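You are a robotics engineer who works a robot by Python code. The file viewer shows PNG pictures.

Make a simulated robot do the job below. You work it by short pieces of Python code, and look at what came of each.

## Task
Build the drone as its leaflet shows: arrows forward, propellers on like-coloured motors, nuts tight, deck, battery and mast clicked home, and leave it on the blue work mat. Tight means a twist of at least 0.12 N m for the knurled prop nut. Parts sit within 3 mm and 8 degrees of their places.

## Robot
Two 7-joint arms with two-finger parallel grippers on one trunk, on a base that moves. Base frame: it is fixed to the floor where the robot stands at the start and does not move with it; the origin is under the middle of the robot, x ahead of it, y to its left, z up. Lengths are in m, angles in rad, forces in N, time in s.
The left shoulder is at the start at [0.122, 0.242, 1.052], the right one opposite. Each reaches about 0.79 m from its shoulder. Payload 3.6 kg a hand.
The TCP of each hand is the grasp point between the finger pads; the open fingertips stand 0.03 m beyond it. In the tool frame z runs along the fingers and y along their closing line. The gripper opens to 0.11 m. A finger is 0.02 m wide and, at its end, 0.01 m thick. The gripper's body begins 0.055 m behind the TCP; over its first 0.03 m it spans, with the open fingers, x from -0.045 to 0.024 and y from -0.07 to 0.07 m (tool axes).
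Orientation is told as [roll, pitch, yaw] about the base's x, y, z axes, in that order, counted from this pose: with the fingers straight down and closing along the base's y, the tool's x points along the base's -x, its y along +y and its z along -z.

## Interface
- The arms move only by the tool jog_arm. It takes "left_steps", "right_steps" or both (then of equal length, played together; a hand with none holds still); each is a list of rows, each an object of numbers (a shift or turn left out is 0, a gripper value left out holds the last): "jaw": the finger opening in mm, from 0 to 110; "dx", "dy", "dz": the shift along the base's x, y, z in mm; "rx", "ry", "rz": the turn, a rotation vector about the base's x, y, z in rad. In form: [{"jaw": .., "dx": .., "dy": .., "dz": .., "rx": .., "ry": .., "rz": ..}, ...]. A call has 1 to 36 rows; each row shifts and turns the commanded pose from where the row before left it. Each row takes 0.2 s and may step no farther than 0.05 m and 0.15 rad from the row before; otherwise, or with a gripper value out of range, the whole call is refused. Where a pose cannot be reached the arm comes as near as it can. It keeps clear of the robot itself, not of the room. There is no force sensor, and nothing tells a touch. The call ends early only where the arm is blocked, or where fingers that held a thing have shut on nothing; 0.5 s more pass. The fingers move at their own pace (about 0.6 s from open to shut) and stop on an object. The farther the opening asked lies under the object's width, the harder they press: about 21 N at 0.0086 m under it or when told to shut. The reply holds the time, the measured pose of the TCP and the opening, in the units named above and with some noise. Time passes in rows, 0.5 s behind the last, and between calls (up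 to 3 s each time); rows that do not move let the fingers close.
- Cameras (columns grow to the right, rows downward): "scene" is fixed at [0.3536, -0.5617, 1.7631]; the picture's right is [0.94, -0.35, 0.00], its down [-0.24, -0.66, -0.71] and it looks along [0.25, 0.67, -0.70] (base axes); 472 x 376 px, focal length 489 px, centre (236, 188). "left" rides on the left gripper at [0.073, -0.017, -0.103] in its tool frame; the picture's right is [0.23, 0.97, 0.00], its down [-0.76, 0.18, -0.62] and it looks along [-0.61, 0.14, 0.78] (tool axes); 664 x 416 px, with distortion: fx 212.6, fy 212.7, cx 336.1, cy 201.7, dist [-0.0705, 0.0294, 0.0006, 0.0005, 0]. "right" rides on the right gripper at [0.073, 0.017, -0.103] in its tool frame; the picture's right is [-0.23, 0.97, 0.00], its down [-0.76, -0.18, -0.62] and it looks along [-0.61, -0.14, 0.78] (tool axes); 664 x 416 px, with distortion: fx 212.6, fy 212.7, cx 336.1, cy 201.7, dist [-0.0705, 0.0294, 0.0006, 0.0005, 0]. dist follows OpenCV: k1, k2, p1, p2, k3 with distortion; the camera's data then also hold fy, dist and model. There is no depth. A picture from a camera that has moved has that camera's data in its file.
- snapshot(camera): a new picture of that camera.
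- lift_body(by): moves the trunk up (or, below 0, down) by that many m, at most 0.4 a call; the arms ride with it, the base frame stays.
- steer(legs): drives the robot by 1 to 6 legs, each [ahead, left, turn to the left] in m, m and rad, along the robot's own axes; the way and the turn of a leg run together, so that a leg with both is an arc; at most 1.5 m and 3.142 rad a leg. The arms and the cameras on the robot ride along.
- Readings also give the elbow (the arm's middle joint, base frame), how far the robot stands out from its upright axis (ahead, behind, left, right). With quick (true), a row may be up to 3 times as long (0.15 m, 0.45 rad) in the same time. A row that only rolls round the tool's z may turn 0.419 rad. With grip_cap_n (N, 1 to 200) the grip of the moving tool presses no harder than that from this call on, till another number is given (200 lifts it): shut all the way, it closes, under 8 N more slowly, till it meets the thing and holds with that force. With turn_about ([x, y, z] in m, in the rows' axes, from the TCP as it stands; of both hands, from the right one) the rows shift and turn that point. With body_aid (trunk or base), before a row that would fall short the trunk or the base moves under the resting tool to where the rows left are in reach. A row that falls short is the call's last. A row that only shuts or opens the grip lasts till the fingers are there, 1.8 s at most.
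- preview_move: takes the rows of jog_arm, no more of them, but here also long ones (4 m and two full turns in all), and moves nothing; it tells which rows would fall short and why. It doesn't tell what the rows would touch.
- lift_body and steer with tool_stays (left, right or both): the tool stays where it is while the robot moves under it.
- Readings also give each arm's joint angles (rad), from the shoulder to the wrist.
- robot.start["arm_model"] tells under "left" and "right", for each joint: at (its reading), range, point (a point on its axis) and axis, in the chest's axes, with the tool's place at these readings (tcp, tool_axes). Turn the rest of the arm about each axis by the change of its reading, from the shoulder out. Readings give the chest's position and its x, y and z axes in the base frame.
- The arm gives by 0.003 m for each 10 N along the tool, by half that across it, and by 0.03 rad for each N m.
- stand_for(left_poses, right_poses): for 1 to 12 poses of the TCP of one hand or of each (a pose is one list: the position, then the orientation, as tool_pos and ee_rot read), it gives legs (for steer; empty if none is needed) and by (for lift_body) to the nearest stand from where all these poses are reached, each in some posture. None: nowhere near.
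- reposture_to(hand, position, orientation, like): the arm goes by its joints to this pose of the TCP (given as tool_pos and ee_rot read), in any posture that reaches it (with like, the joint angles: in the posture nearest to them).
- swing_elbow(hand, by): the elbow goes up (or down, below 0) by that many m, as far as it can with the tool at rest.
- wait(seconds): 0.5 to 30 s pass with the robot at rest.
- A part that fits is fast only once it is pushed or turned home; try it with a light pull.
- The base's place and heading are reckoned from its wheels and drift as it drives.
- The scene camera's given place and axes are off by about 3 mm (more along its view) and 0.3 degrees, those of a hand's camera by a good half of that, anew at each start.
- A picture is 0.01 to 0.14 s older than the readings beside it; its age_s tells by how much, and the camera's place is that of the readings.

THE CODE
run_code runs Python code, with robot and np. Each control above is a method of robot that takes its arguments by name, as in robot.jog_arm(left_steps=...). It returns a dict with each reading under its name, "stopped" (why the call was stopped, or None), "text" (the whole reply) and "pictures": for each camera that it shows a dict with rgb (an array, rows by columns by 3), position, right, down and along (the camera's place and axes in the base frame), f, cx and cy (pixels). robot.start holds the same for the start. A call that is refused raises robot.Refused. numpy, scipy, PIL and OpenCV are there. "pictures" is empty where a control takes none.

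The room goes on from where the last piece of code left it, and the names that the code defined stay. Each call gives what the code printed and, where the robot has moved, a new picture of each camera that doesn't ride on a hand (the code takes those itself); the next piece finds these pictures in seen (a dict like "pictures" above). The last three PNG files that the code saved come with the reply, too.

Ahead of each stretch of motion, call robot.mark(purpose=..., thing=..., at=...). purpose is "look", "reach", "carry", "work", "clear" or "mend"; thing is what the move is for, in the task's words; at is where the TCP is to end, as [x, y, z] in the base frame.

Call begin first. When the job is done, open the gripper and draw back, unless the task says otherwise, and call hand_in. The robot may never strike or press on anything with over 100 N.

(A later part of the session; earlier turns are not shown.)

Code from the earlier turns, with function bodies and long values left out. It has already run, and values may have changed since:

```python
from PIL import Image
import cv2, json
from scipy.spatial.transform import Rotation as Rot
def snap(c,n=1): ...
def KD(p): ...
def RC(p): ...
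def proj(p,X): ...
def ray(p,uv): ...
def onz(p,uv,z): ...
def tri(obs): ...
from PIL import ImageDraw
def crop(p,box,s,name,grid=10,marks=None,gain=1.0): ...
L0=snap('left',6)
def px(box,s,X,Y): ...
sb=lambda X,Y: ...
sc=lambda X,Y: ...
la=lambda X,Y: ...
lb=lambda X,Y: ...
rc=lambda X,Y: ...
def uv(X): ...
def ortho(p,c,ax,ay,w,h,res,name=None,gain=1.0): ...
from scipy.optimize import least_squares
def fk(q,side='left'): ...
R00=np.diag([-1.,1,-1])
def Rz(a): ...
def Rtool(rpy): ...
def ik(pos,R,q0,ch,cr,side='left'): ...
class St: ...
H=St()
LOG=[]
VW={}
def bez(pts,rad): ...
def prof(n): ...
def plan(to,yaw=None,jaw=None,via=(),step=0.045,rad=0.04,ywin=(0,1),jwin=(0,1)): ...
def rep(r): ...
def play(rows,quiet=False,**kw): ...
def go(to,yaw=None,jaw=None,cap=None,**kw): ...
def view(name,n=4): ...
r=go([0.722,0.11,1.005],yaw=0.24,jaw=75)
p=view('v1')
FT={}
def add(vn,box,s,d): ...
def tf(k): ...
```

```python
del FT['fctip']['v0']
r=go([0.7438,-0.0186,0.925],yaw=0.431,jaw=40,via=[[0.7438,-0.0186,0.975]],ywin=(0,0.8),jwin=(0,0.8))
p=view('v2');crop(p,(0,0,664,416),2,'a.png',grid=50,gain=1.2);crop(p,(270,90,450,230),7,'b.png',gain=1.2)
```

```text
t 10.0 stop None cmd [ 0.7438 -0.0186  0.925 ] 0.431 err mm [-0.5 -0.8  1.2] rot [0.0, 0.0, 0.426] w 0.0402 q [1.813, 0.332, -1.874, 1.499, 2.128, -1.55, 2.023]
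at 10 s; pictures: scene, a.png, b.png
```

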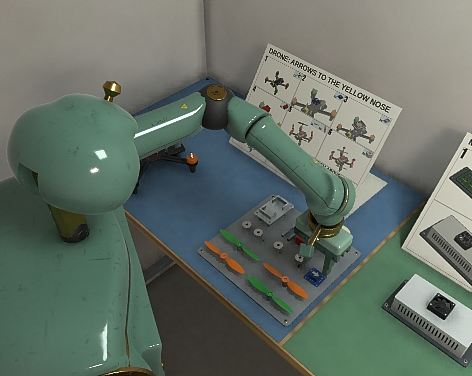

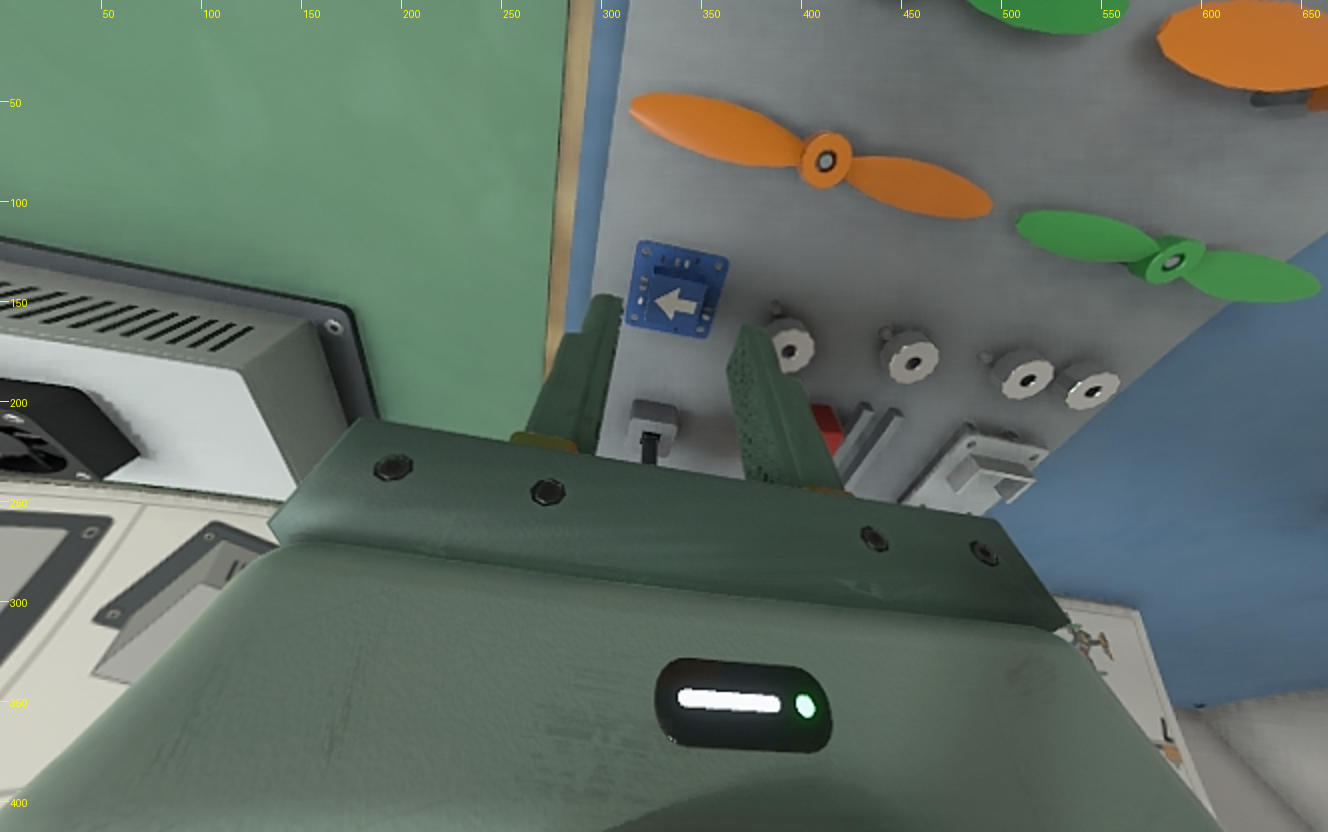

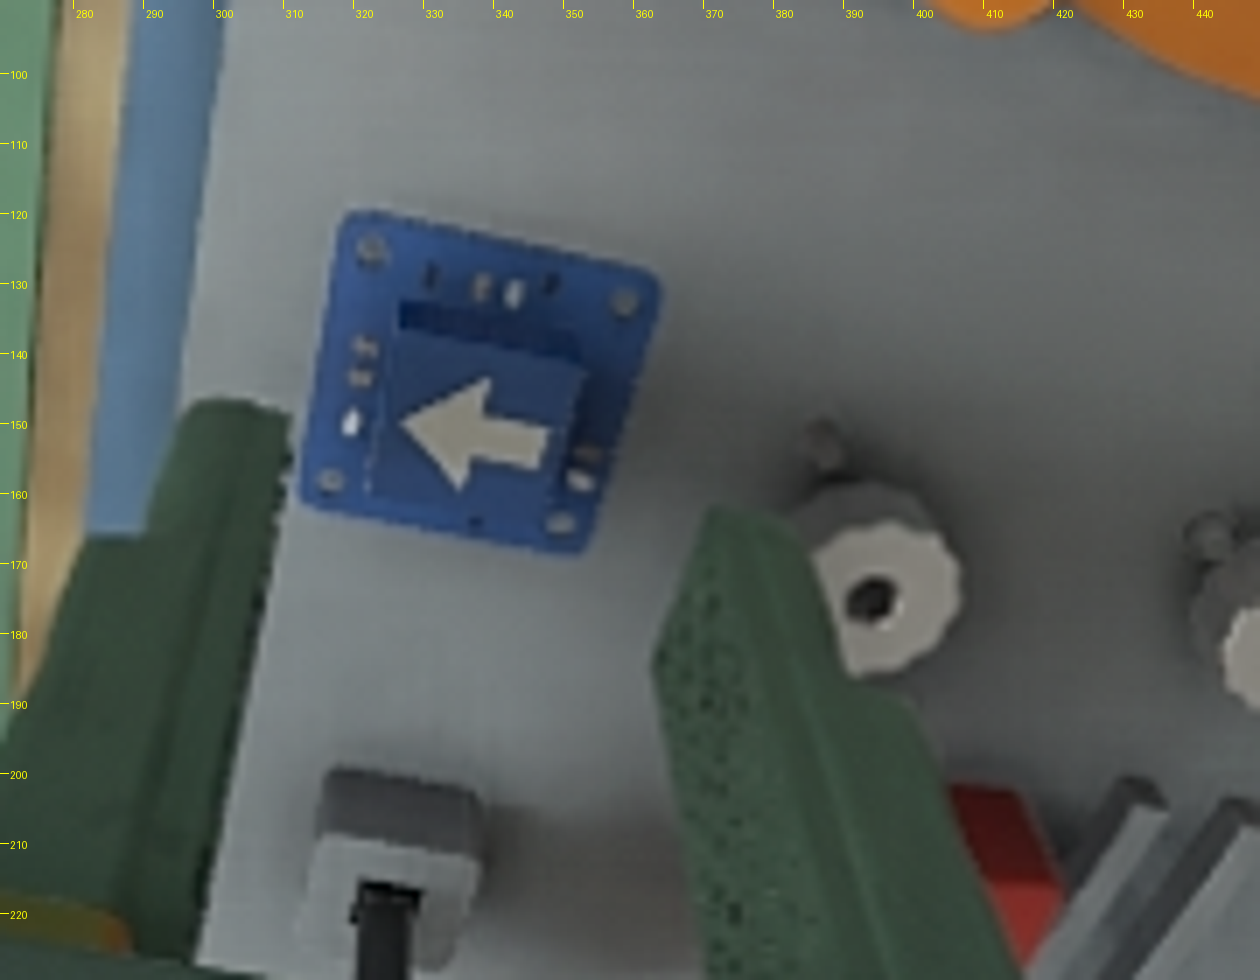

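```python
for k,p in VW.items():
    Rt=Rtool(p['rpy']);print(k,Rt.T@(p['position']-p['pos']),(RC(p)@Rt).ravel())
CP=np.mean([Rtool(p['rpy']).T@(p['position']-p['pos']) for p in VW.values()],0)
u_,s_,vt_=np.linalg.svd(np.mean([RC(p)@Rtool(p['rpy']) for p in VW.values()],0));CRm=u_@vt_
def toolcam(p,cp=None,cr=None):
    q=dict(p);cp=CP if cp is None else cp;cr=CRm if cr is None else cr
    q['position']=cp;q['right'],q['down'],q['along']=cr;return q
ims=[]
BX={}
for k in ['v0','v1','v2']:
    p=VW[k];w=p['w']/2;row=[]
    for sg in (-1,1):
        m=proj(toolcam(p),[[0.01,sg*w,0.03],[-0.01,sg*w,0.03],[0.01,sg*(w+.01),0.03],[0.01,sg*w,0],[-0.01,sg*w,0]])
        c=m[:2].mean(0).round().astype(int);box=(c[0]-25,c[1]-22,c[0]+25,c[1]+38);BX[k,sg]=box
        crop(p,box,9,'t.png',marks=m,gain=1.6);row.append(np.array(Image.open('t.png')))
    ims.append(np.vstack(row))
Image.fromarray(np.hstack(ims)).save('a.png');print(BX)
import os;os.remove('t.png')
crop(VW['v2'],(385,55,610,260),6,'b.png')
```

```text
v0 [ 0.0734 -0.0185 -0.1036] [ 0.2274  0.9738 -0.0009 -0.7621  0.1774 -0.6227 -0.6062  0.1423  0.7825]
v1 [ 0.0734 -0.0168 -0.1037] [ 0.2258  0.9742 -0.0005 -0.7628  0.1765 -0.6221 -0.606   0.1408  0.7829]
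v2 [ 0.0732 -0.0183 -0.1021] [ 0.227   0.9739 -0.0011 -0.7612  0.1768 -0.6239 -0.6074  0.1425  0.7815]
{('v0', -1): (np.int64(234), np.int64(130), np.int64(284), np.int64(190)), ('v0', 1): (np.int64(383), np.int64(161), np.int64(433), np.int64(221)), ('v1', -1): (np.int64(259), np.int64(135), np.int64(309), np.int64(195)), ('v1', 1): (np.int64(361), np.int64(156), np.int64(411), np.int64(216)), ('v2', -1): (np.int64(284), np.int64(140), np.int64(334), np.int64(200)), ('v2', 1): (np.int64(339), np.int64(151), np.int64(389), np.int64(211))}
at 10 s; pictures: a.png, b.png
```

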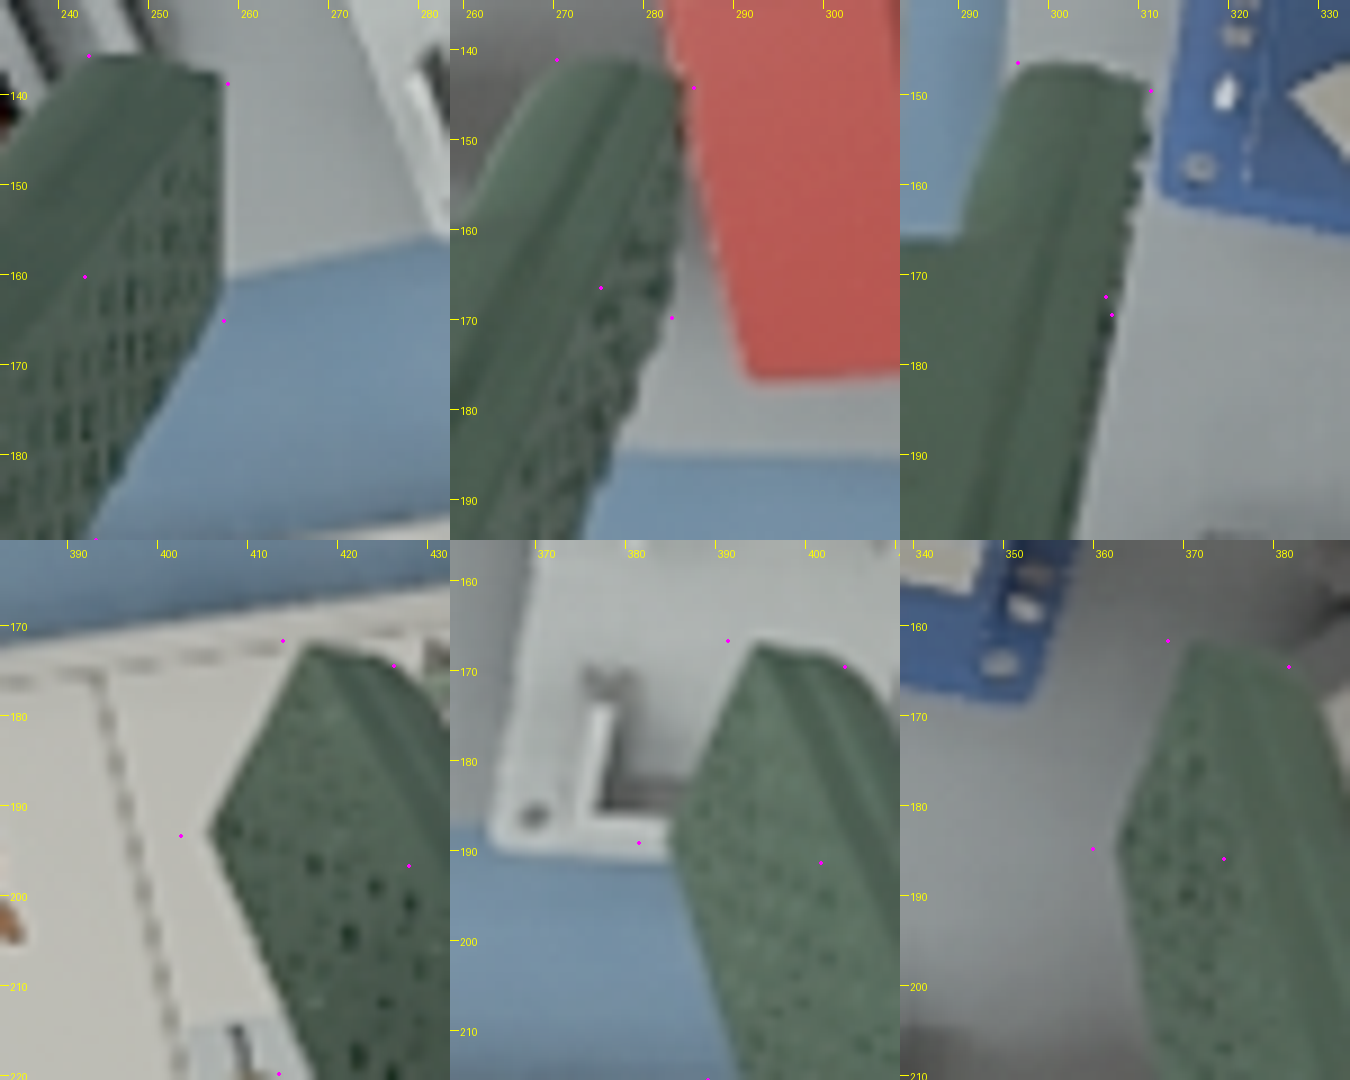

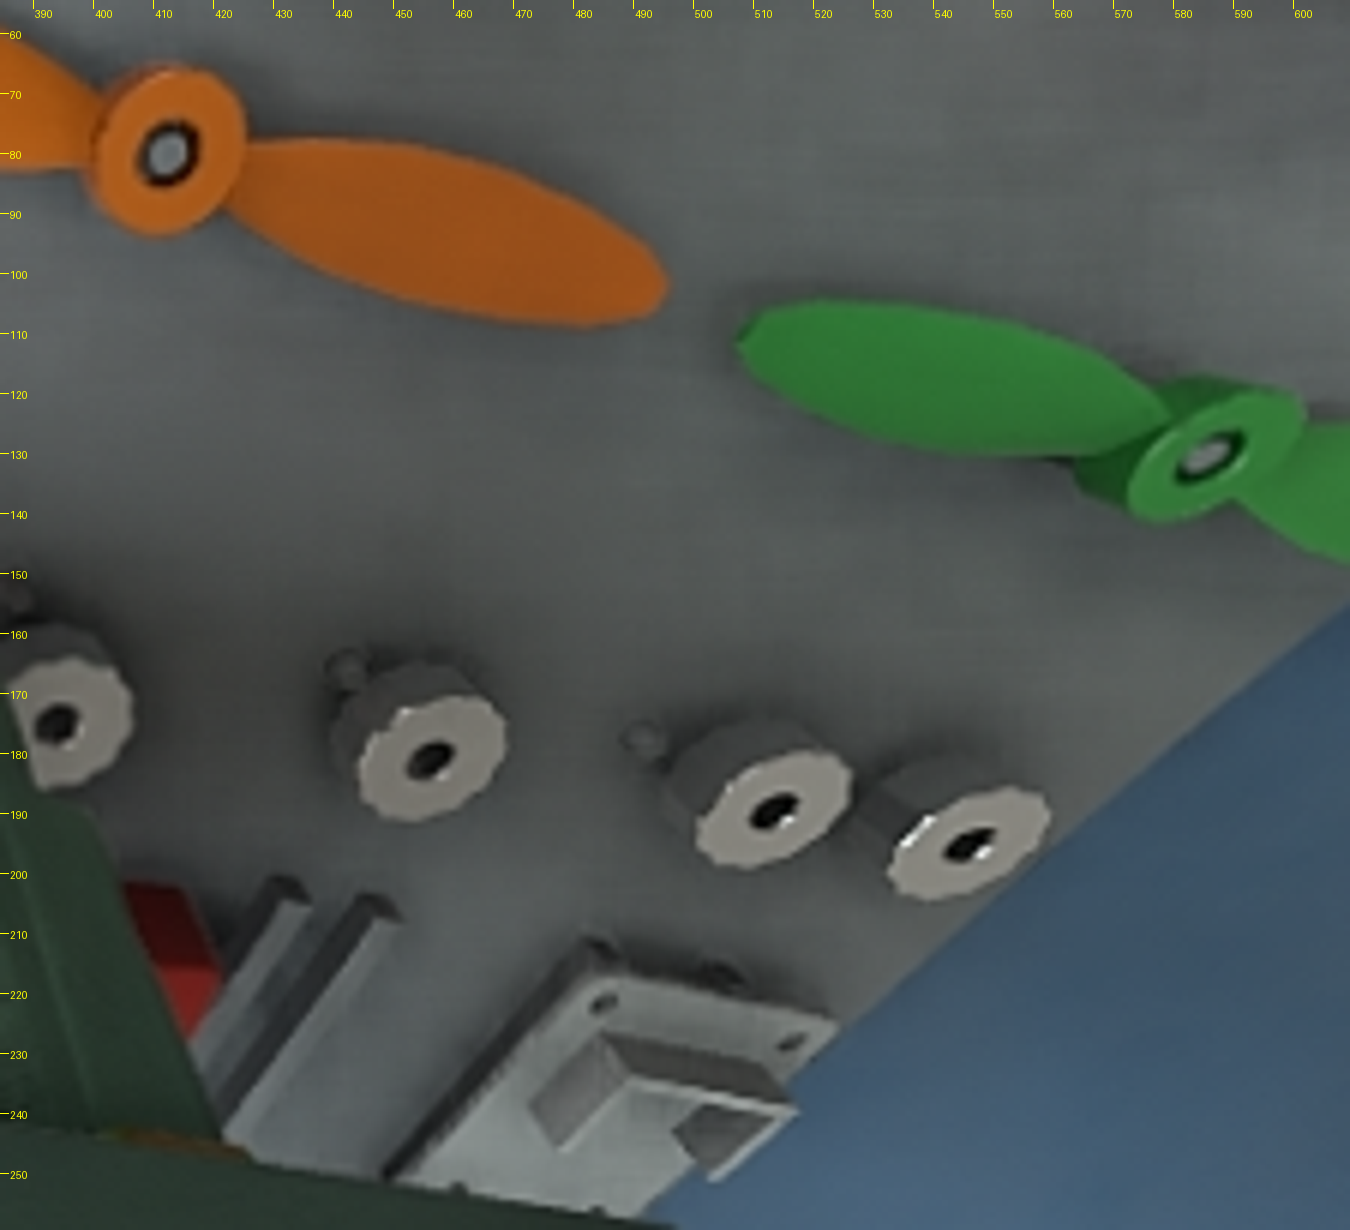

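```python
add('v2',(270,90),7,{'n4':(874,599),'fctip':(398,423),'fch1':(372,250),'fch2':(624,301),'fch3':(561,523),'fch4':(329,479),'fb1':(398,327),'fb2':(586,366),'fw1':(494,372),'fw2':(461,496)})
add('v1',(170,50),7,{'fb1':(239,165),'fb2':(383,161),'fb3':(421,324),'fb4':(286,323),'fw1':(319,190),'fw2':(348,305)})
add('v2',(385,55),6,{'n3':(431,759),'n2':(774,810),'n1':(969,844),'dh1':(604,1003),'dh2':(791,1043),'pO2':(170,152),'pG1':(1215,456)})
add('v1',(0,0),2,{'pG1':(801,21)});add('v0',(0,0),2,{'pO2':(178,37)})
FING=[(0.1101,-1,1,(258.2,137.8)),(0.1101,-1,-1,(258.3,161.4)),(0.1101,1,1,(416.7,172.2)),(0.1101,1,-1,(405.5,192.9)),(0.075,-1,1,(284.9,143.2)),(0.075,1,1,(394.4,166.9)),(0.075,1,-1,(384.5,188.1)),(0.0401,-1,1,(311.1,148.8)),(0.0401,1,1,(371.1,161.7)),(0.0401,1,-1,(362.6,184.4))]
CPn=np.array([0.073,-0.0173,-0.1028]);CRn=CRm.copy()
rod=lambda v: cv2.Rodrigues(np.array(v,float))[0]
def pose0(p):
    R1=Rtool(p['rpy']);R2=RC(p).T@CRn;u_,s_,vt_=np.linalg.svd(R1+R2);R=u_@vt_
    return 0.5*(p['pos']+p['position']-R2@CPn),R
for k,p in VW.items():
    R2=RC(p).T@CRn;print(k,(p['pos']-p['cmd'][0])*1000,(p['position']-R2@CPn-p['cmd'][0])*1000,p['rpy'],Rot.from_matrix(R2@R00).as_euler('xyz'))
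K_,D_=KD(VW['v0'])
def pj(Xc):
    x=Xc[:,0]/Xc[:,2];y=Xc[:,1]/Xc[:,2];r2=x*x+y*y;k=1+D_[0]*r2+D_[1]*r2*r2
    return np.c_[K_[0,0]*(x*k+2*D_[2]*x*y+D_[3]*(r2+2*x*x))+K_[0,2],K_[1,1]*(y*k+D_[2]*(r2+2*y*y)+2*D_[3]*x*y)+K_[1,2]]
HE=np.zeros(6);CV={};PT={}
def mkcam(p,t,R):
    q=dict(p);q['position']=t+R@(CPn+HE[:3]);q['right'],q['down'],q['along']=rod(HE[3:])@CRn@R.T;q['t']=t;q['R']=R;return q
def cam(n): return CV[n] if n in CV else mkcam(VW[n],*pose0(VW[n]))
def tcam(n): return mkcam(VW[n],np.zeros(3),np.eye(3))
def BA(verbose=True):
    global HE
    ks=[k for k in FT if len(FT[k])>1];vs=[v for v in VW if any(v in FT[k] for k in ks)]
    P0={v:pose0(VW[v]) for v in vs};X0=np.array([tf(k)[0] for k in ks])
    ob={v:([i for i,k in enumerate(ks) if v in FT[k]],np.array([FT[k][v] for k in ks if v in FT[k]])) for v in vs}
    fg=np.array([f[:3] for f in FING]);fu=np.array([f[3] for f in FING])
    def f(x,det=False):
        x=x/1000;he=x[:6];g=x[6:9];dv=x[9:9+6*len(vs)].reshape(-1,6);X=X0+x[9+6*len(vs):].reshape(-1,3)
        cr=rod(he[3:])@CRn;cp=CPn+he[:3]
        res=[he/np.array([.002,.002,.002,.004,.004,.003]),g/np.array([.003,.0005,.0005]),(dv/np.array([.0004]*3+[.0007]*3)).ravel()]
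        F=np.c_[fg[:,2]*(0.01+g[1]),fg[:,1]*(fg[:,0]+g[0])/2,np.full(len(fg),0.03+g[2])]
        res.append((pj((F-cp)@cr.T)-fu).ravel()/0.6);D={}
        for i,v in enumerate(vs):
            t=P0[v][0]+dv[i,:3];R=rod(dv[i,3:])@P0[v][1]
            e=pj(((X[ob[v][0]]-t)@R-cp)@cr.T)-ob[v][1];res.append(e.ravel()/0.3);D[v]=(t,R,e,dv[i])
        if det: return he,g,X,D
        return np.concatenate(res)
    s=least_squares(f,np.zeros(9+6*len(vs)+3*len(ks)),loss='soft_l1',f_scale=2)
    HE,g,X,D=f(s.x,True)
    for v in vs: CV[v]=mkcam(VW[v],D[v][0],D[v][1])
    for k,x in zip(ks,X): PT[k]=x
    print('HE',HE*1000,'g',g*1000)
    if verbose:
        for v in vs:
            e=D[v][2];print(v,'d',(D[v][3]*1000).round(1),'t-cmd',((D[v][0]-VW[v]['cmd'][0])*1000).round(1),'rms',np.sqrt((e**2).mean()).round(2),[(ks[ob[v][0][i]],e[i].round(1)) for i in range(len(e)) if np.abs(e[i]).max()>0.9])
BA()
for k,x in PT.items(): print(k,x,uv(x))
c=np.mean([PT['fch%d'%i] for i in (1,2,3,4)],0);print(c,cam('v2')['t'],(c-cam('v2')['t'])@cam('v2')['R'])
```

```text
v0 [ 0.4  0.  -0.2] [-0.0266 -1.1272  0.5598] [-0.001  0.    -0.001] [-0.001   0.0003 -0.0003]
v1 [ 0.4 -1.1  0.7] [-0.1854 -0.8794  1.536 ] [-0.001  0.001  0.236] [-0.0016  0.0019  0.235 ]
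v2 [-0.5 -0.8  1.2] [-0.2005 -1.6571  0.5971] [0.    0.    0.426] [ 0.0006 -0.0012  0.4263]
HE [-0.6862 -0.9303 -0.2518 -0.6383  1.8589  2.9881] g [ 2.2018 -0.4669  0.0165]
v0 d [ 0.   0.1  0.1 -0.1 -0.  -0.1] t-cmd [ 0.2 -0.5  0.3] rms 0.09 []
v1 d [-0.2 -0.2 -0.2  0.   0.1  0.1] t-cmd [-0.1 -1.2  0.9] rms 0.12 []
v2 d [ 0.2  0.1  0.1  0.1 -0.1 -0.1] t-cmd [-0.2 -1.1  1. ] rms 0.11 []
n1 [0.6547 0.1688 0.8683] [ 0.6653 -0.1202  0.8683]
n2 [0.6715 0.1359 0.8685] [ 0.6669 -0.1571  0.8685]
n3 [0.7005 0.0828 0.8691] [ 0.671  -0.2175  0.8691]
n4 [0.7314 0.033  0.8697] [ 0.6782 -0.2756  0.8697]
fctip [ 0.7487 -0.0278  0.8691] [ 0.6686 -0.3381  0.8691]
fch1 [ 0.7375 -0.0402  0.8584] [ 0.6532 -0.3447  0.8584]
fch2 [ 0.7247 -0.0131  0.8573] [ 0.653  -0.3147  0.8573]
fch3 [0.7524 0.0002 0.8569] [ 0.6836 -0.3142  0.8569]
mtip [0.8039 0.0284 0.9453] [ 0.7422 -0.3101  0.9453]
mw1 [0.7976 0.0079 0.9458] [ 0.728  -0.3262  0.9458]
mw2 [0.8229 0.0192 0.9455] [ 0.7556 -0.3265  0.9455]
mt1 [ 0.8127 -0.0032  0.945 ] [ 0.737  -0.3425  0.945 ]
mt2 [0.821  0.0012 0.9459] [ 0.7464 -0.342   0.9459]
dh1 [0.7112 0.1586 0.8656] [ 0.7124 -0.1531  0.8656]
dh2 [0.6941 0.198  0.8653] [ 0.7133 -0.1101  0.8653]
dh4 [0.7835 0.1898 0.8652] [ 0.7912 -0.155   0.8652]
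bc1 [0.759  0.058  0.8777] [ 0.7138 -0.2644  0.8777]
bc2 [0.7443 0.0829 0.8791] [ 0.7109 -0.2357  0.8791]
fch4 [ 0.7653 -0.0273  0.8571] [ 0.6839 -0.3446  0.8571]
fb1 [ 0.74   -0.0342  0.8673] [ 0.658  -0.3403  0.8673]
fb2 [ 0.7303 -0.0149  0.8684] [ 0.6572 -0.3187  0.8684]
fw1 [ 0.7375 -0.0226  0.8683] [ 0.6606 -0.3287  0.8683]
fw2 [ 0.7518 -0.0163  0.869 ] [ 0.6762 -0.3289  0.869 ]
pO2 [ 0.6727 -0.0154  0.8792] [ 0.6047 -0.2951  0.8792]
pG1 [0.6149 0.1121 0.8778] [ 0.6054 -0.1551  0.8778]
[ 0.745  -0.0201  0.8574] [ 0.7436 -0.0197  0.926 ] [-0.001  -0.0009  0.0686]
at 10 s; pictures: none, as the robot has not moved
```

```python
rows=plan(np.array([0.7450,-0.0191,0.889]),yaw=0.445,jaw=32,step=0.02)+[dict(jaw=0)]
r=play(rows,grip_cap_n=16)
p=view('v3');crop(p,(270,100,420,230),8,'a.png',gain=1.3)
```

```text
t 11.9 stop None cmd [ 0.745  -0.0191  0.889 ] 0.445 err mm [-0.5  0.2  1.7] rot [0.0, 0.004, 0.445] w 0.0211 q [1.74, 0.316, -1.89, 1.456, 2.056, -1.496, 2.011]
at 12 s; pictures: scene, a.png
```

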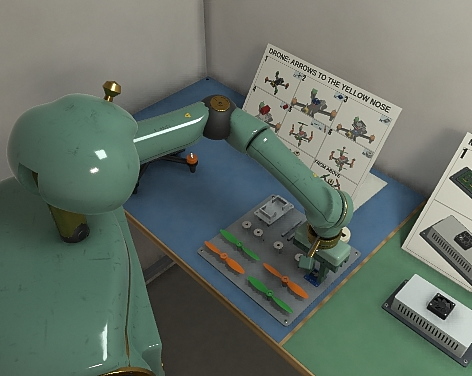

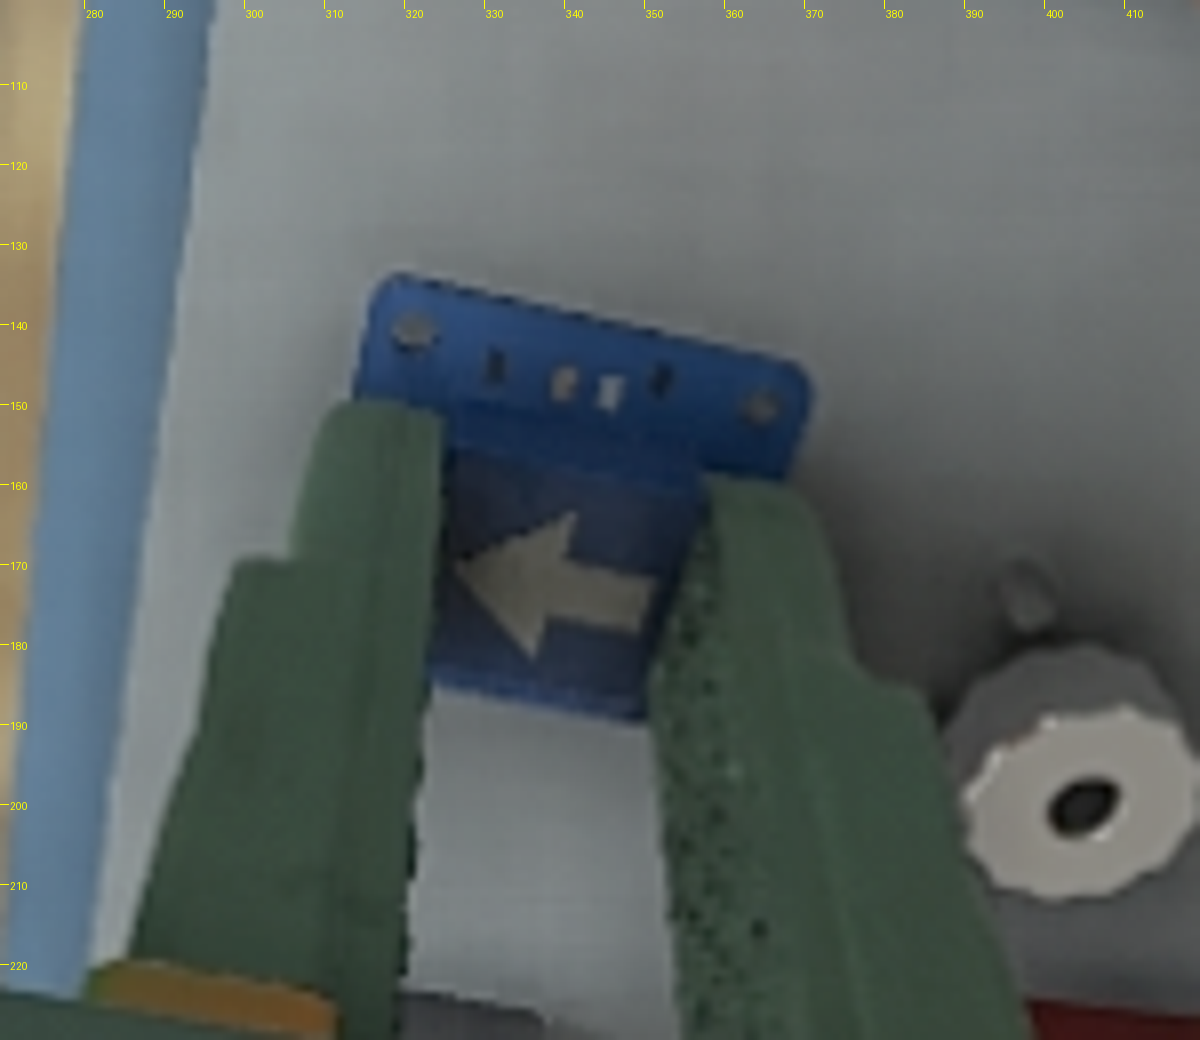

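```python
add('v3',(270,100),8,{'n4':(1084,806)})
L0['pos']=np.array(robot.start['left_tool_pos']);L0['rpy']=np.array(robot.start['left_ee_rot']);L0c=mkcam(L0,*pose0(L0))
for k,(a,b) in {'base':((148,920),(353,341)),'tip':((152,952),(436,338))}.items():
    print(k,tri([(L0c,px((340,45),6,*a)),(cam('v0'),px((470,0),7,*b))]))
M=np.array([onz(L0c,px((340,45),6,*q),0.903) for q in [(295,165),(1183,258),(772,958),(148,920)]]);print(M,M.mean(0),np.linalg.norm(M-np.roll(M,1,0),axis=1))
d=M[2]+M[3]-M[0]-M[1];e=M[1]+M[2]-M[0]-M[3];print(np.degrees(np.arctan2(d[1],d[0])),np.degrees(np.arctan2(e[1],e[0])))
for z in (0.885,0.89,0.895):
    Q=np.array([onz(L0c,px((340,45),6,*q),z) for q in [(521,543),(649,555),(602,678),(478,667)]]);print(z,Q.mean(0),np.linalg.norm(Q-np.roll(Q,1,0),axis=1))
DY=np.arctan2(d[1],d[0]);DC=M.mean(0)
rows=plan(np.array([DC[0],DC[1],0.995]),yaw=DY-np.pi/2,via=[[0.742,-0.019,0.99],[0.6,0.26,1.02]],ywin=(0.13,1),rad=0.06)
print(len(rows),robot.preview_move(left_steps=rows)['text'])
```

```text
base (array([0.5929, 0.4178, 0.9009]), [array([0.1, 0.1]), array([-0.2, -0.2])])
tip (array([0.5922, 0.4175, 0.9157]), [array([0.4, 0.4]), array([-0.6, -0.5])])
[[0.4239 0.3907 0.903 ]
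 [0.3976 0.5573 0.903 ]
 [0.5643 0.5835 0.903 ]
 [0.5913 0.4169 0.903 ]] [0.4943 0.4871 0.903 ] [0.1694 0.1687 0.1688 0.1688]
8.915411575097117 99.0788881778853
0.885 [0.4954 0.4893 0.885 ] [0.0308 0.0303 0.0309 0.0311]
0.89 [0.4938 0.4864 0.89  ] [0.0302 0.0297 0.0303 0.0306]
0.895 [0.4923 0.4836 0.895 ] [0.0296 0.0292 0.0298 0.03  ]
17 every row is in reach
at 12 s; pictures: scene
```

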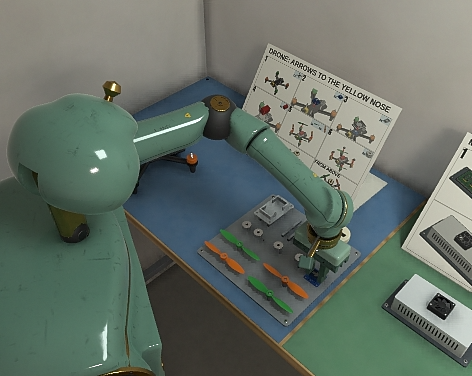

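```python
robot.mark(purpose='carry',thing='flight controller board',at=[0.495,0.488,0.923])
DY=np.radians(9.0)
r=go([0.495,0.488,0.995],yaw=DY-np.pi/2,via=[[0.742,-0.019,0.99],[0.6,0.26,1.02]],ywin=(0.13,1),rad=0.06)
p=view('v4');crop(p,(0,0,664,416),2,'a.png',grid=50,gain=1.4);crop(p,(260,60,440,200),7,'b.png',gain=1.7)
```

```text
t 15.8 stop None cmd [0.495 0.488 0.995] -1.414 err mm [-2.1 -0.5  1.1] rot [0.003, 0.002, -1.409] w 0.0211 q [2.129, 1.974, -1.778, 1.918, 2.264, -2.217, -0.67]
at 16 s; pictures: scene, a.png, b.png
```

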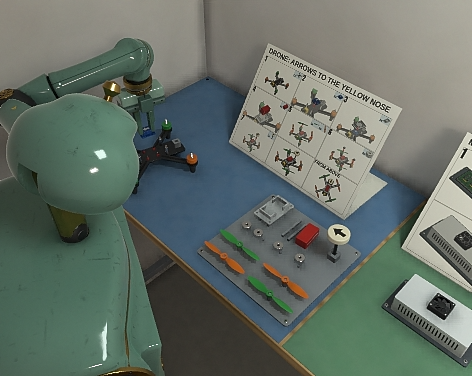

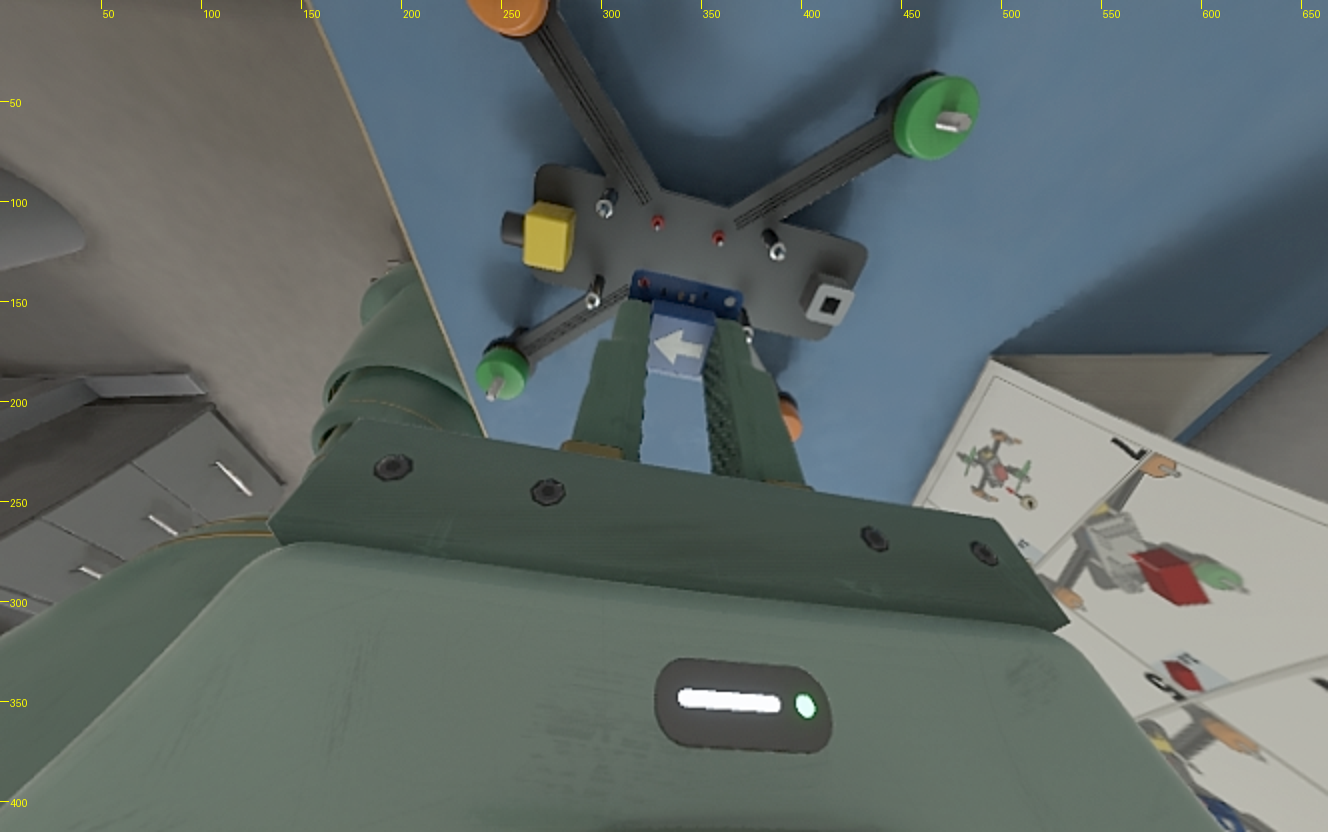

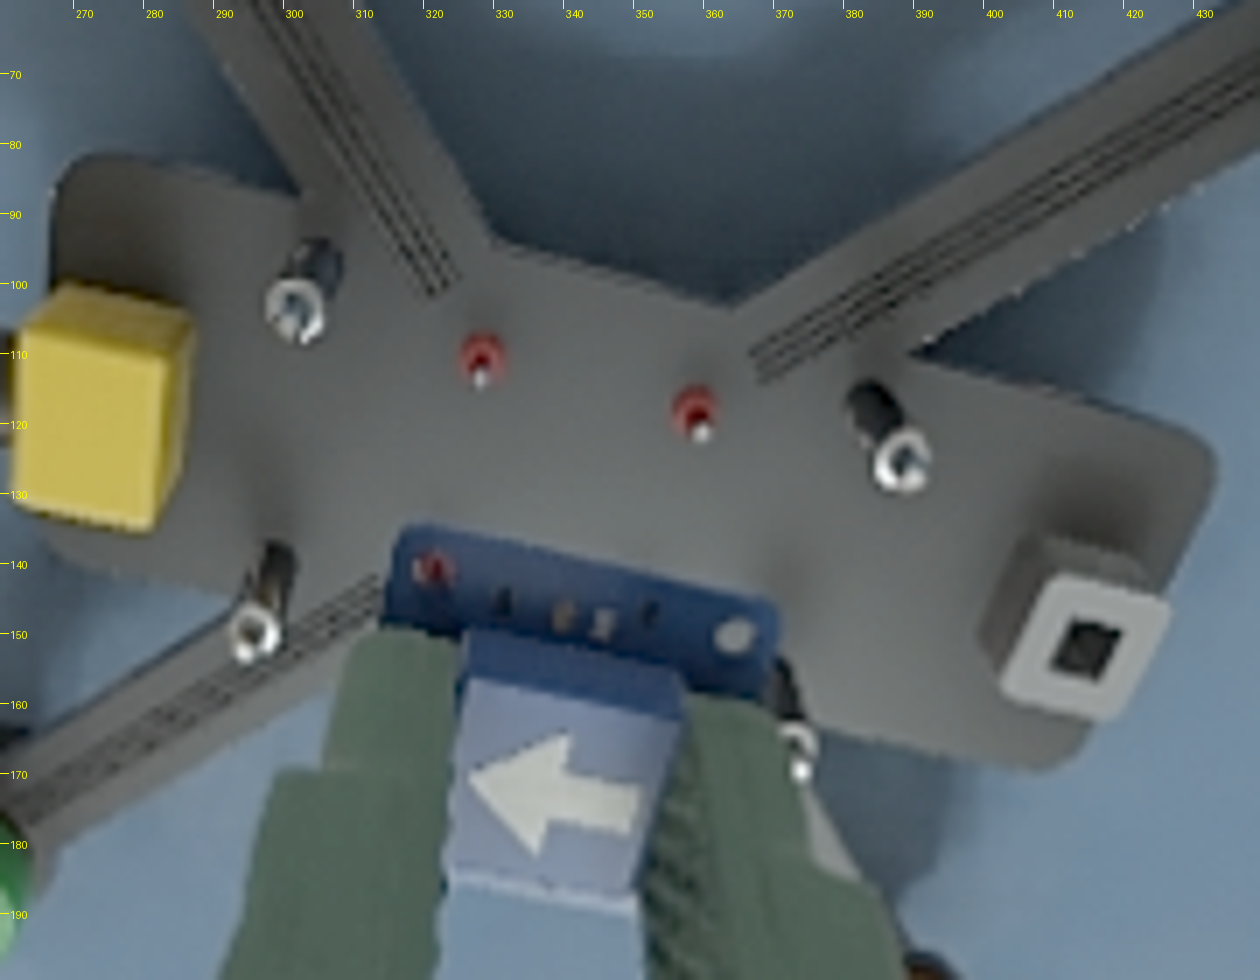

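```python
def montage(items,name,cols=None):
    ims=[]
    for it in items:
        crop(it[0],it[1],it[2],'/tmp/t.png',**(it[3] if len(it)>3 else {}));ims.append(np.array(Image.open('/tmp/t.png')))
    cols=cols or len(ims);rows=[]
    for i in range(0,len(ims),cols):
        rr=ims[i:i+cols];rr+= [np.zeros_like(ims[0])]*(cols-len(rr));rows.append(np.hstack(rr))
    Image.fromarray(np.vstack(rows)).save(name)
crop(VW['v4'],(285,85,400,175),12,'a.png',gain=1.6)
crop(L0,(400,105,480,190),12,'b.png',gain=1.8)
montage([(VW['v4'],(440,30,500,90),10),(VW['v4'],(220,155,280,215),10)],'c.png')
```

```text
at 16 s; pictures: b.png, t.png, c.png
```

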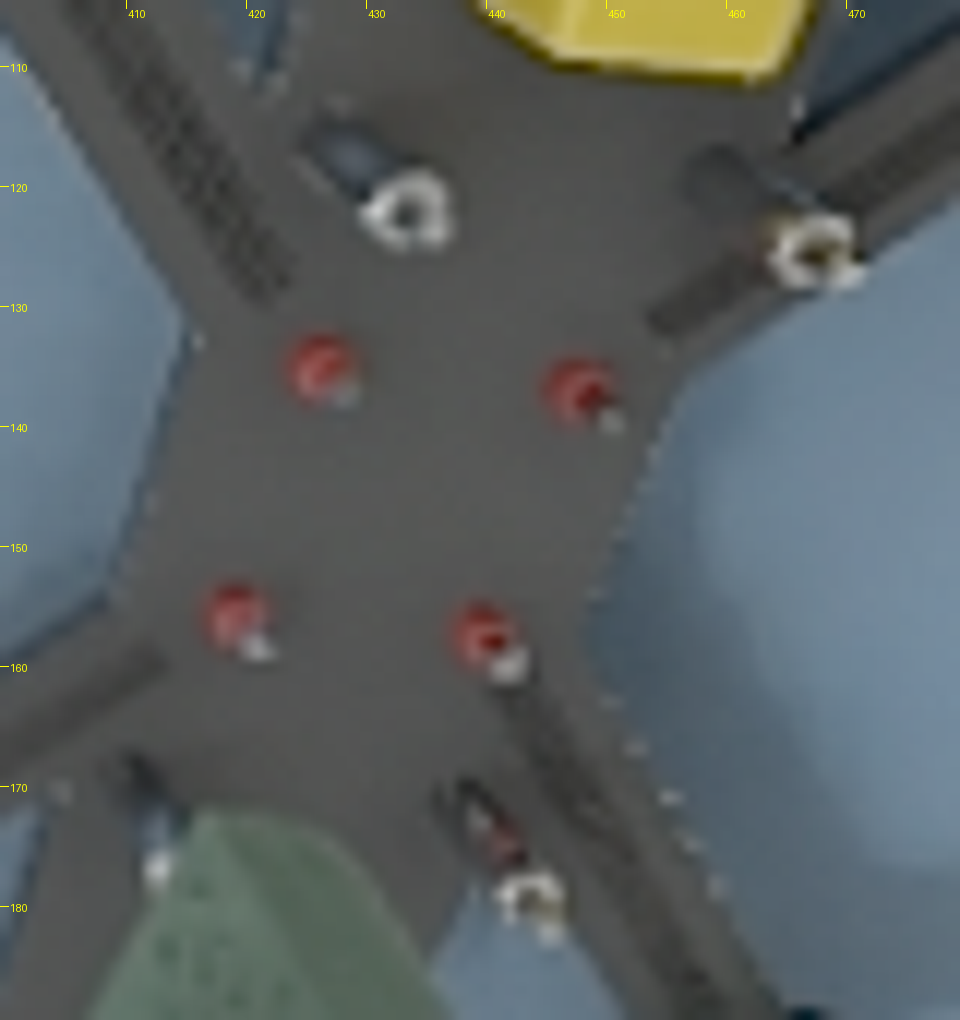

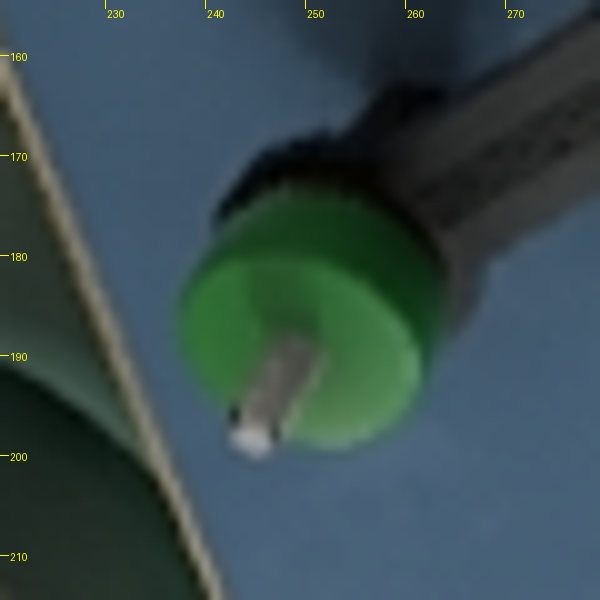

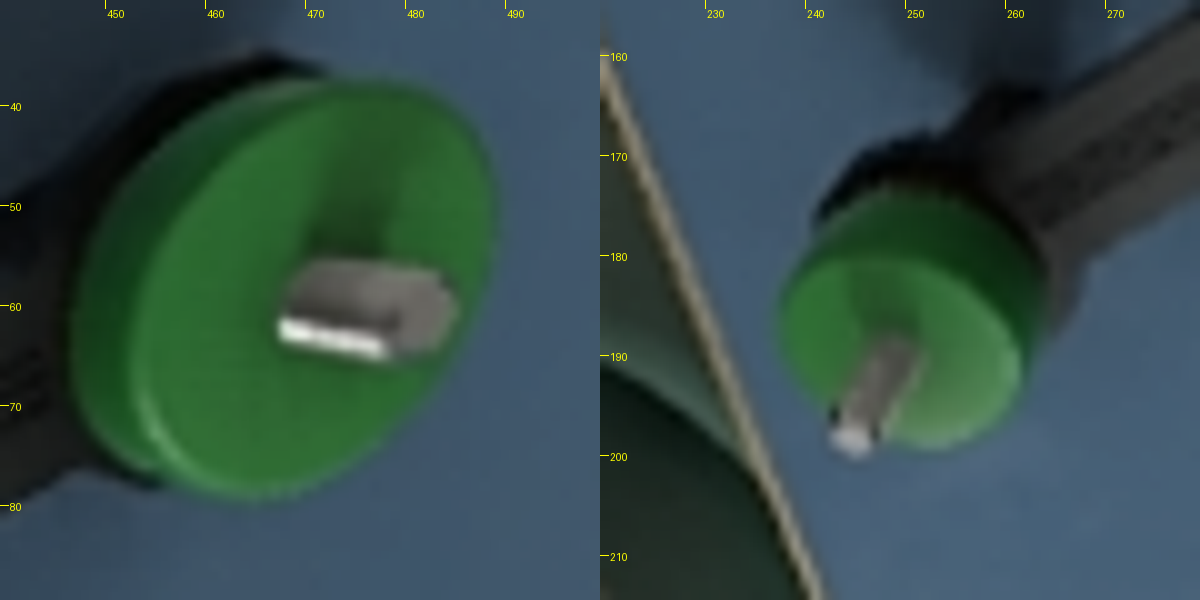

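```python
def cropim(p,box,s,grid=10,marks=None,gain=1.0,lines=None,mul=1.0):
    x0,y0,x1,y1=box=[int(b) for b in box]
    a=(p['rgb'].astype(float)*mul).clip(0,255)
    if gain!=1: a=255*(a/255)**(1/gain)
    im=Image.fromarray(a.clip(0,255).astype(np.uint8)).crop(box).resize(((x1-x0)*s,(y1-y0)*s),Image.BICUBIC)
    d=ImageDraw.Draw(im)
    if grid:
        for x in range((x0//grid+1)*grid,x1,grid):
            X=(x-x0+.5)*s; d.line([X,0,X,8],fill=(255,255,0)); d.text((X+2,8),str(x),fill=(255,255,0))
        for y in range((y0//grid+1)*grid,y1,grid):
            Y=(y-y0+.5)*s; d.line([0,Y,8,Y],fill=(255,255,0)); d.text((10,Y-4),str(y),fill=(255,255,0))
    if marks is not None:
        for u,v in marks:
            X=(u-x0+.5)*s;Y=(v-y0+.5)*s
            d.ellipse([X-1.5,Y-1.5,X+1.5,Y+1.5],fill=(255,0,255))
    for l in (lines or []):
        d.line([((u-x0+.5)*s,(v-y0+.5)*s) for u,v in l],fill=(0,255,255))
    return im
def crop(p,box,s,name,**kw): cropim(p,box,s,**kw).save(name)
def montage(ims,name,cols=None):
    ims=[np.array(i) for i in ims];cols=cols or len(ims);rows=[]
    for i in range(0,len(ims),cols):
        rr=ims[i:i+cols];rr+= [np.zeros_like(ims[0])]*(cols-len(rr));rows.append(np.hstack(rr))
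    Image.fromarray(np.vstack(rows)).save(name)
L0['cmd']=(L0['pos'],0);L0['sig']=np.array([.003,.003,.001,.0015,.0015,.005]);VW['L0']=L0
def BA(verbose=True,only=None):
    global HE
    ks=[k for k in FT if len(FT[k])>1];vs=[v for v in VW if any(v in FT[k] for k in ks)]
    P0={v:pose0(VW[v]) for v in vs};X0=np.array([tf(k)[0] for k in ks])
    ob={v:([i for i,k in enumerate(ks) if v in FT[k]],np.array([FT[k][v] for k in ks if v in FT[k]])) for v in vs}
    fg=np.array([f[:3] for f in FING]);fu=np.array([f[3] for f in FING]);sg=np.array([VW[v].get('sig',[.0004]*3+[.0007]*3) for v in vs])
    def f(x,det=False):
        x=x/1000;he=x[:6];g=x[6:9];dv=x[9:9+6*len(vs)].reshape(-1,6);X=X0+x[9+6*len(vs):].reshape(-1,3)
        cr=rod(he[3:])@CRn;cp=CPn+he[:3]
        res=[he/np.array([.002,.002,.002,.004,.004,.003]),g/np.array([.003,.0005,.0005]),(dv/sg).ravel()]
        F=np.c_[fg[:,2]*(0.01+g[1]),fg[:,1]*(fg[:,0]+g[0])/2,np.full(len(fg),0.03+g[2])]
        res.append((pj((F-cp)@cr.T)-fu).ravel()/0.6);D={}
        for i,v in enumerate(vs):
            t=P0[v][0]+dv[i,:3];R=rod(dv[i,3:])@P0[v][1]
            e=pj(((X[ob[v][0]]-t)@R-cp)@cr.T)-ob[v][1];res.append(e.ravel()/0.3);D[v]=(t,R,e,dv[i])
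        if det: return he,g,X,D
        return np.concatenate(res)
    s=least_squares(f,np.zeros(9+6*len(vs)+3*len(ks)),loss='soft_l1',f_scale=2,max_nfev=30)
    HE,g,X,D=f(s.x,True)
    for v in vs: CV[v]=mkcam(VW[v],D[v][0],D[v][1])
    for k,x in zip(ks,X): PT[k]=x
    print('HE',HE*1000,'g',g*1000)
    if verbose:
        for v in vs[-(only or 99):]:
            e=D[v][2];print(v,'d',(D[v][3]*1000).round(1),'t-cmd',((D[v][0]-VW[v]['cmd'][0])*1000).round(1),'rms',np.sqrt((e**2).mean()).round(2),[(ks[ob[v][0][i]],e[i].round(1)) for i in range(len(e)) if np.abs(e[i]).max()>0.9])
def tf(k): return tri([(cam(v),q) for v,q in FT[k].items()])
add('L0',(400,105),12,{'pin1':(345,394),'pin2':(610,420),'pin3':(509,665),'pin4':(258,647),'red1':(323,371),'red2':(583,393),'red3':(487,638),'red4':(239,619),'st1':(407,210),'st2':(813,251),'st3':(531,902)})
add('L0',(340,45),6,{'gFt':(310,176),'oRt':(152,954),'gRt':(799,991),'oFt':(1251,269),'y1':(646,389),'y2':(747,397),'y3':(786,294),'y4':(678,283)})
add('v0',(470,0),7,{'oRt':(437,338),'sock':(1000,293)})
add('v4',(260,60),7,{'pin2':(481,378),'pin3':(701,431),'red2':(482,358),'red3':(695,411),'st2':(296,311),'st3':(902,460),'st1':(255,630),'sock':(1087,649),'y1':(148,528),'y2':(168,347),'y3':(20,322),'y4':(13,509)})
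add('v4',(440,30),10,{'gRt':(424,311)});add('v4',(220,155),10,{'gFt':(252,438)})
BA()
def dr(X): return Rz(-DY)@(X-np.r_[DC[:2],0])
for k in ['pin2','pin3','red2','red3','st1','st2','st3','sock','gFt','gRt','oRt','y1','y2','y3','y4']: print(k,PT[k],dr(PT[k]))
def ontz(n,q,z): return onz(tcam(n),q,z)
for z in (0.032,0.033,0.034):
  for n,b,s,qs in [('v3',(270,100),8,[(414,332),(762,408)]),('v4',(260,60),7,[(434,570),(734,636)])]:
    h=[ontz(n,px(b,s,*q),z) for q in qs];print(z,n,h,np.linalg.norm(h[0]-h[1]))
print(cam('v3')['t'],[PT['fch%d'%i] for i in (1,2,3,4)])
```

```text
HE [-0.4553 -1.0518 -0.3728  0.2993  1.5235  2.5837] g [ 2.3261 -0.438   0.0236]
v0 d [-0.1  0.   0.1 -0.2  0.  -0.1] t-cmd [ 0.1 -0.6  0.3] rms 0.08 []
v1 d [-0.3 -0.2 -0.2  0.   0.1  0.1] t-cmd [-0.1 -1.2  0.9] rms 0.12 []
v2 d [ 0.1  0.1 -0.   0.  -0.1 -0.1] t-cmd [-0.2 -1.1  0.9] rms 0.11 []
v3 d [ 0.2  0.   0.1  0.  -0.  -0. ] t-cmd [-0.2 -0.8  1.6] rms 0.06 []
v4 d [ 0.   0.  -0.  -0.1  0.   0. ] t-cmd [-2.2 -1.3  1.2] rms 0.15 []
L0 d [ 1.   0.9  0.2  0.4 -0.1 -1.6] t-cmd [1.5 0.6 0.1] rms 0.19 []
pin2 [0.4779 0.5002 0.8985] [-0.0141  0.0154  0.8985]
pin3 [0.5076 0.5049 0.8983] [0.0159 0.0155 0.8983]
red2 [0.4778 0.5005 0.8906] [-0.0142  0.0158  0.8906]
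red3 [0.5074 0.5052 0.891 ] [0.0158 0.0158 0.891 ]
st1 [0.4604 0.4608 0.9108] [-0.0376 -0.0207  0.9108]
st2 [0.4536 0.5026 0.9111] [-0.0377  0.0217  0.9111]
st3 [0.5297 0.5148 0.9117] [0.0394 0.0219 0.9117]
sock [0.5728 0.4992 0.9009] [ 0.0794 -0.0003  0.9009]
gFt [0.4248 0.3908 0.9208] [-0.0837 -0.0842  0.9208]
gRt [0.5662 0.5849 0.9179] [0.0863 0.0853 0.9179]
oRt [0.5925 0.4174 0.9175] [ 0.0861 -0.0843  0.9175]
y1 [0.4434 0.4693 0.9106] [-0.0531 -0.0096  0.9106]
y2 [0.4399 0.4914 0.907 ] [-0.053   0.0128  0.907 ]
y3 [0.422  0.4877 0.9073] [-0.0713  0.0119  0.9073]
y4 [0.4257 0.4652 0.9104] [-0.0711 -0.0109  0.9104]
0.032 v3 [array([ 0.0157, -0.0155,  0.032 ]), array([0.0158, 0.0148, 0.032 ])] 0.03028433467694583
0.032 v4 [array([ 0.0157, -0.0153,  0.032 ]), array([0.0158, 0.0145, 0.032 ])] 0.029837004712600153
0.033 v3 [array([ 0.0152, -0.0155,  0.033 ]), array([0.0153, 0.0151, 0.033 ])] 0.030508376320613907
0.033 v4 [array([ 0.0153, -0.0153,  0.033 ]), array([0.0154, 0.0148, 0.033 ])] 0.030057737036729162
0.034 v3 [array([ 0.0148, -0.0154,  0.034 ]), array([0.0149, 0.0153, 0.034 ])] 0.030732417964281996
0.034 v4 [array([ 0.0149, -0.0153,  0.034 ]), array([0.015, 0.015, 0.034])] 0.03027846936085818
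[ 0.7448 -0.0199  0.8906] [array([ 0.7373, -0.0402,  0.8583]), array([ 0.7246, -0.0131,  0.8573]), array([0.7523, 0.0002, 0.8569]), array([ 0.7652, -0.0273,  0.857 ])]
at 16 s; pictures: none, as the robot has not moved
```

```python
r=go([0.4970,0.4886,0.9365],yaw=-1.416,step=0.03)
p=view('v5');crop(p,(270,100,430,220),9,'a.png',gain=1.7);crop(p,(0,0,664,416),2,'b.png',grid=50,gain=1.4)
print(cam('v5')['t'])
```

```text
t 16.8 stop None cmd [0.497  0.4886 0.9365] -1.416 err mm [-0.8  0.3  1.4] rot [0.0, 0.002, -1.417] w 0.0211 q [2.213, 1.997, -2.012, 1.895, 2.056, -2.007, -0.815]
[0.4963 0.4872 0.9372]
at 17 s; pictures: scene, a.png, b.png
```

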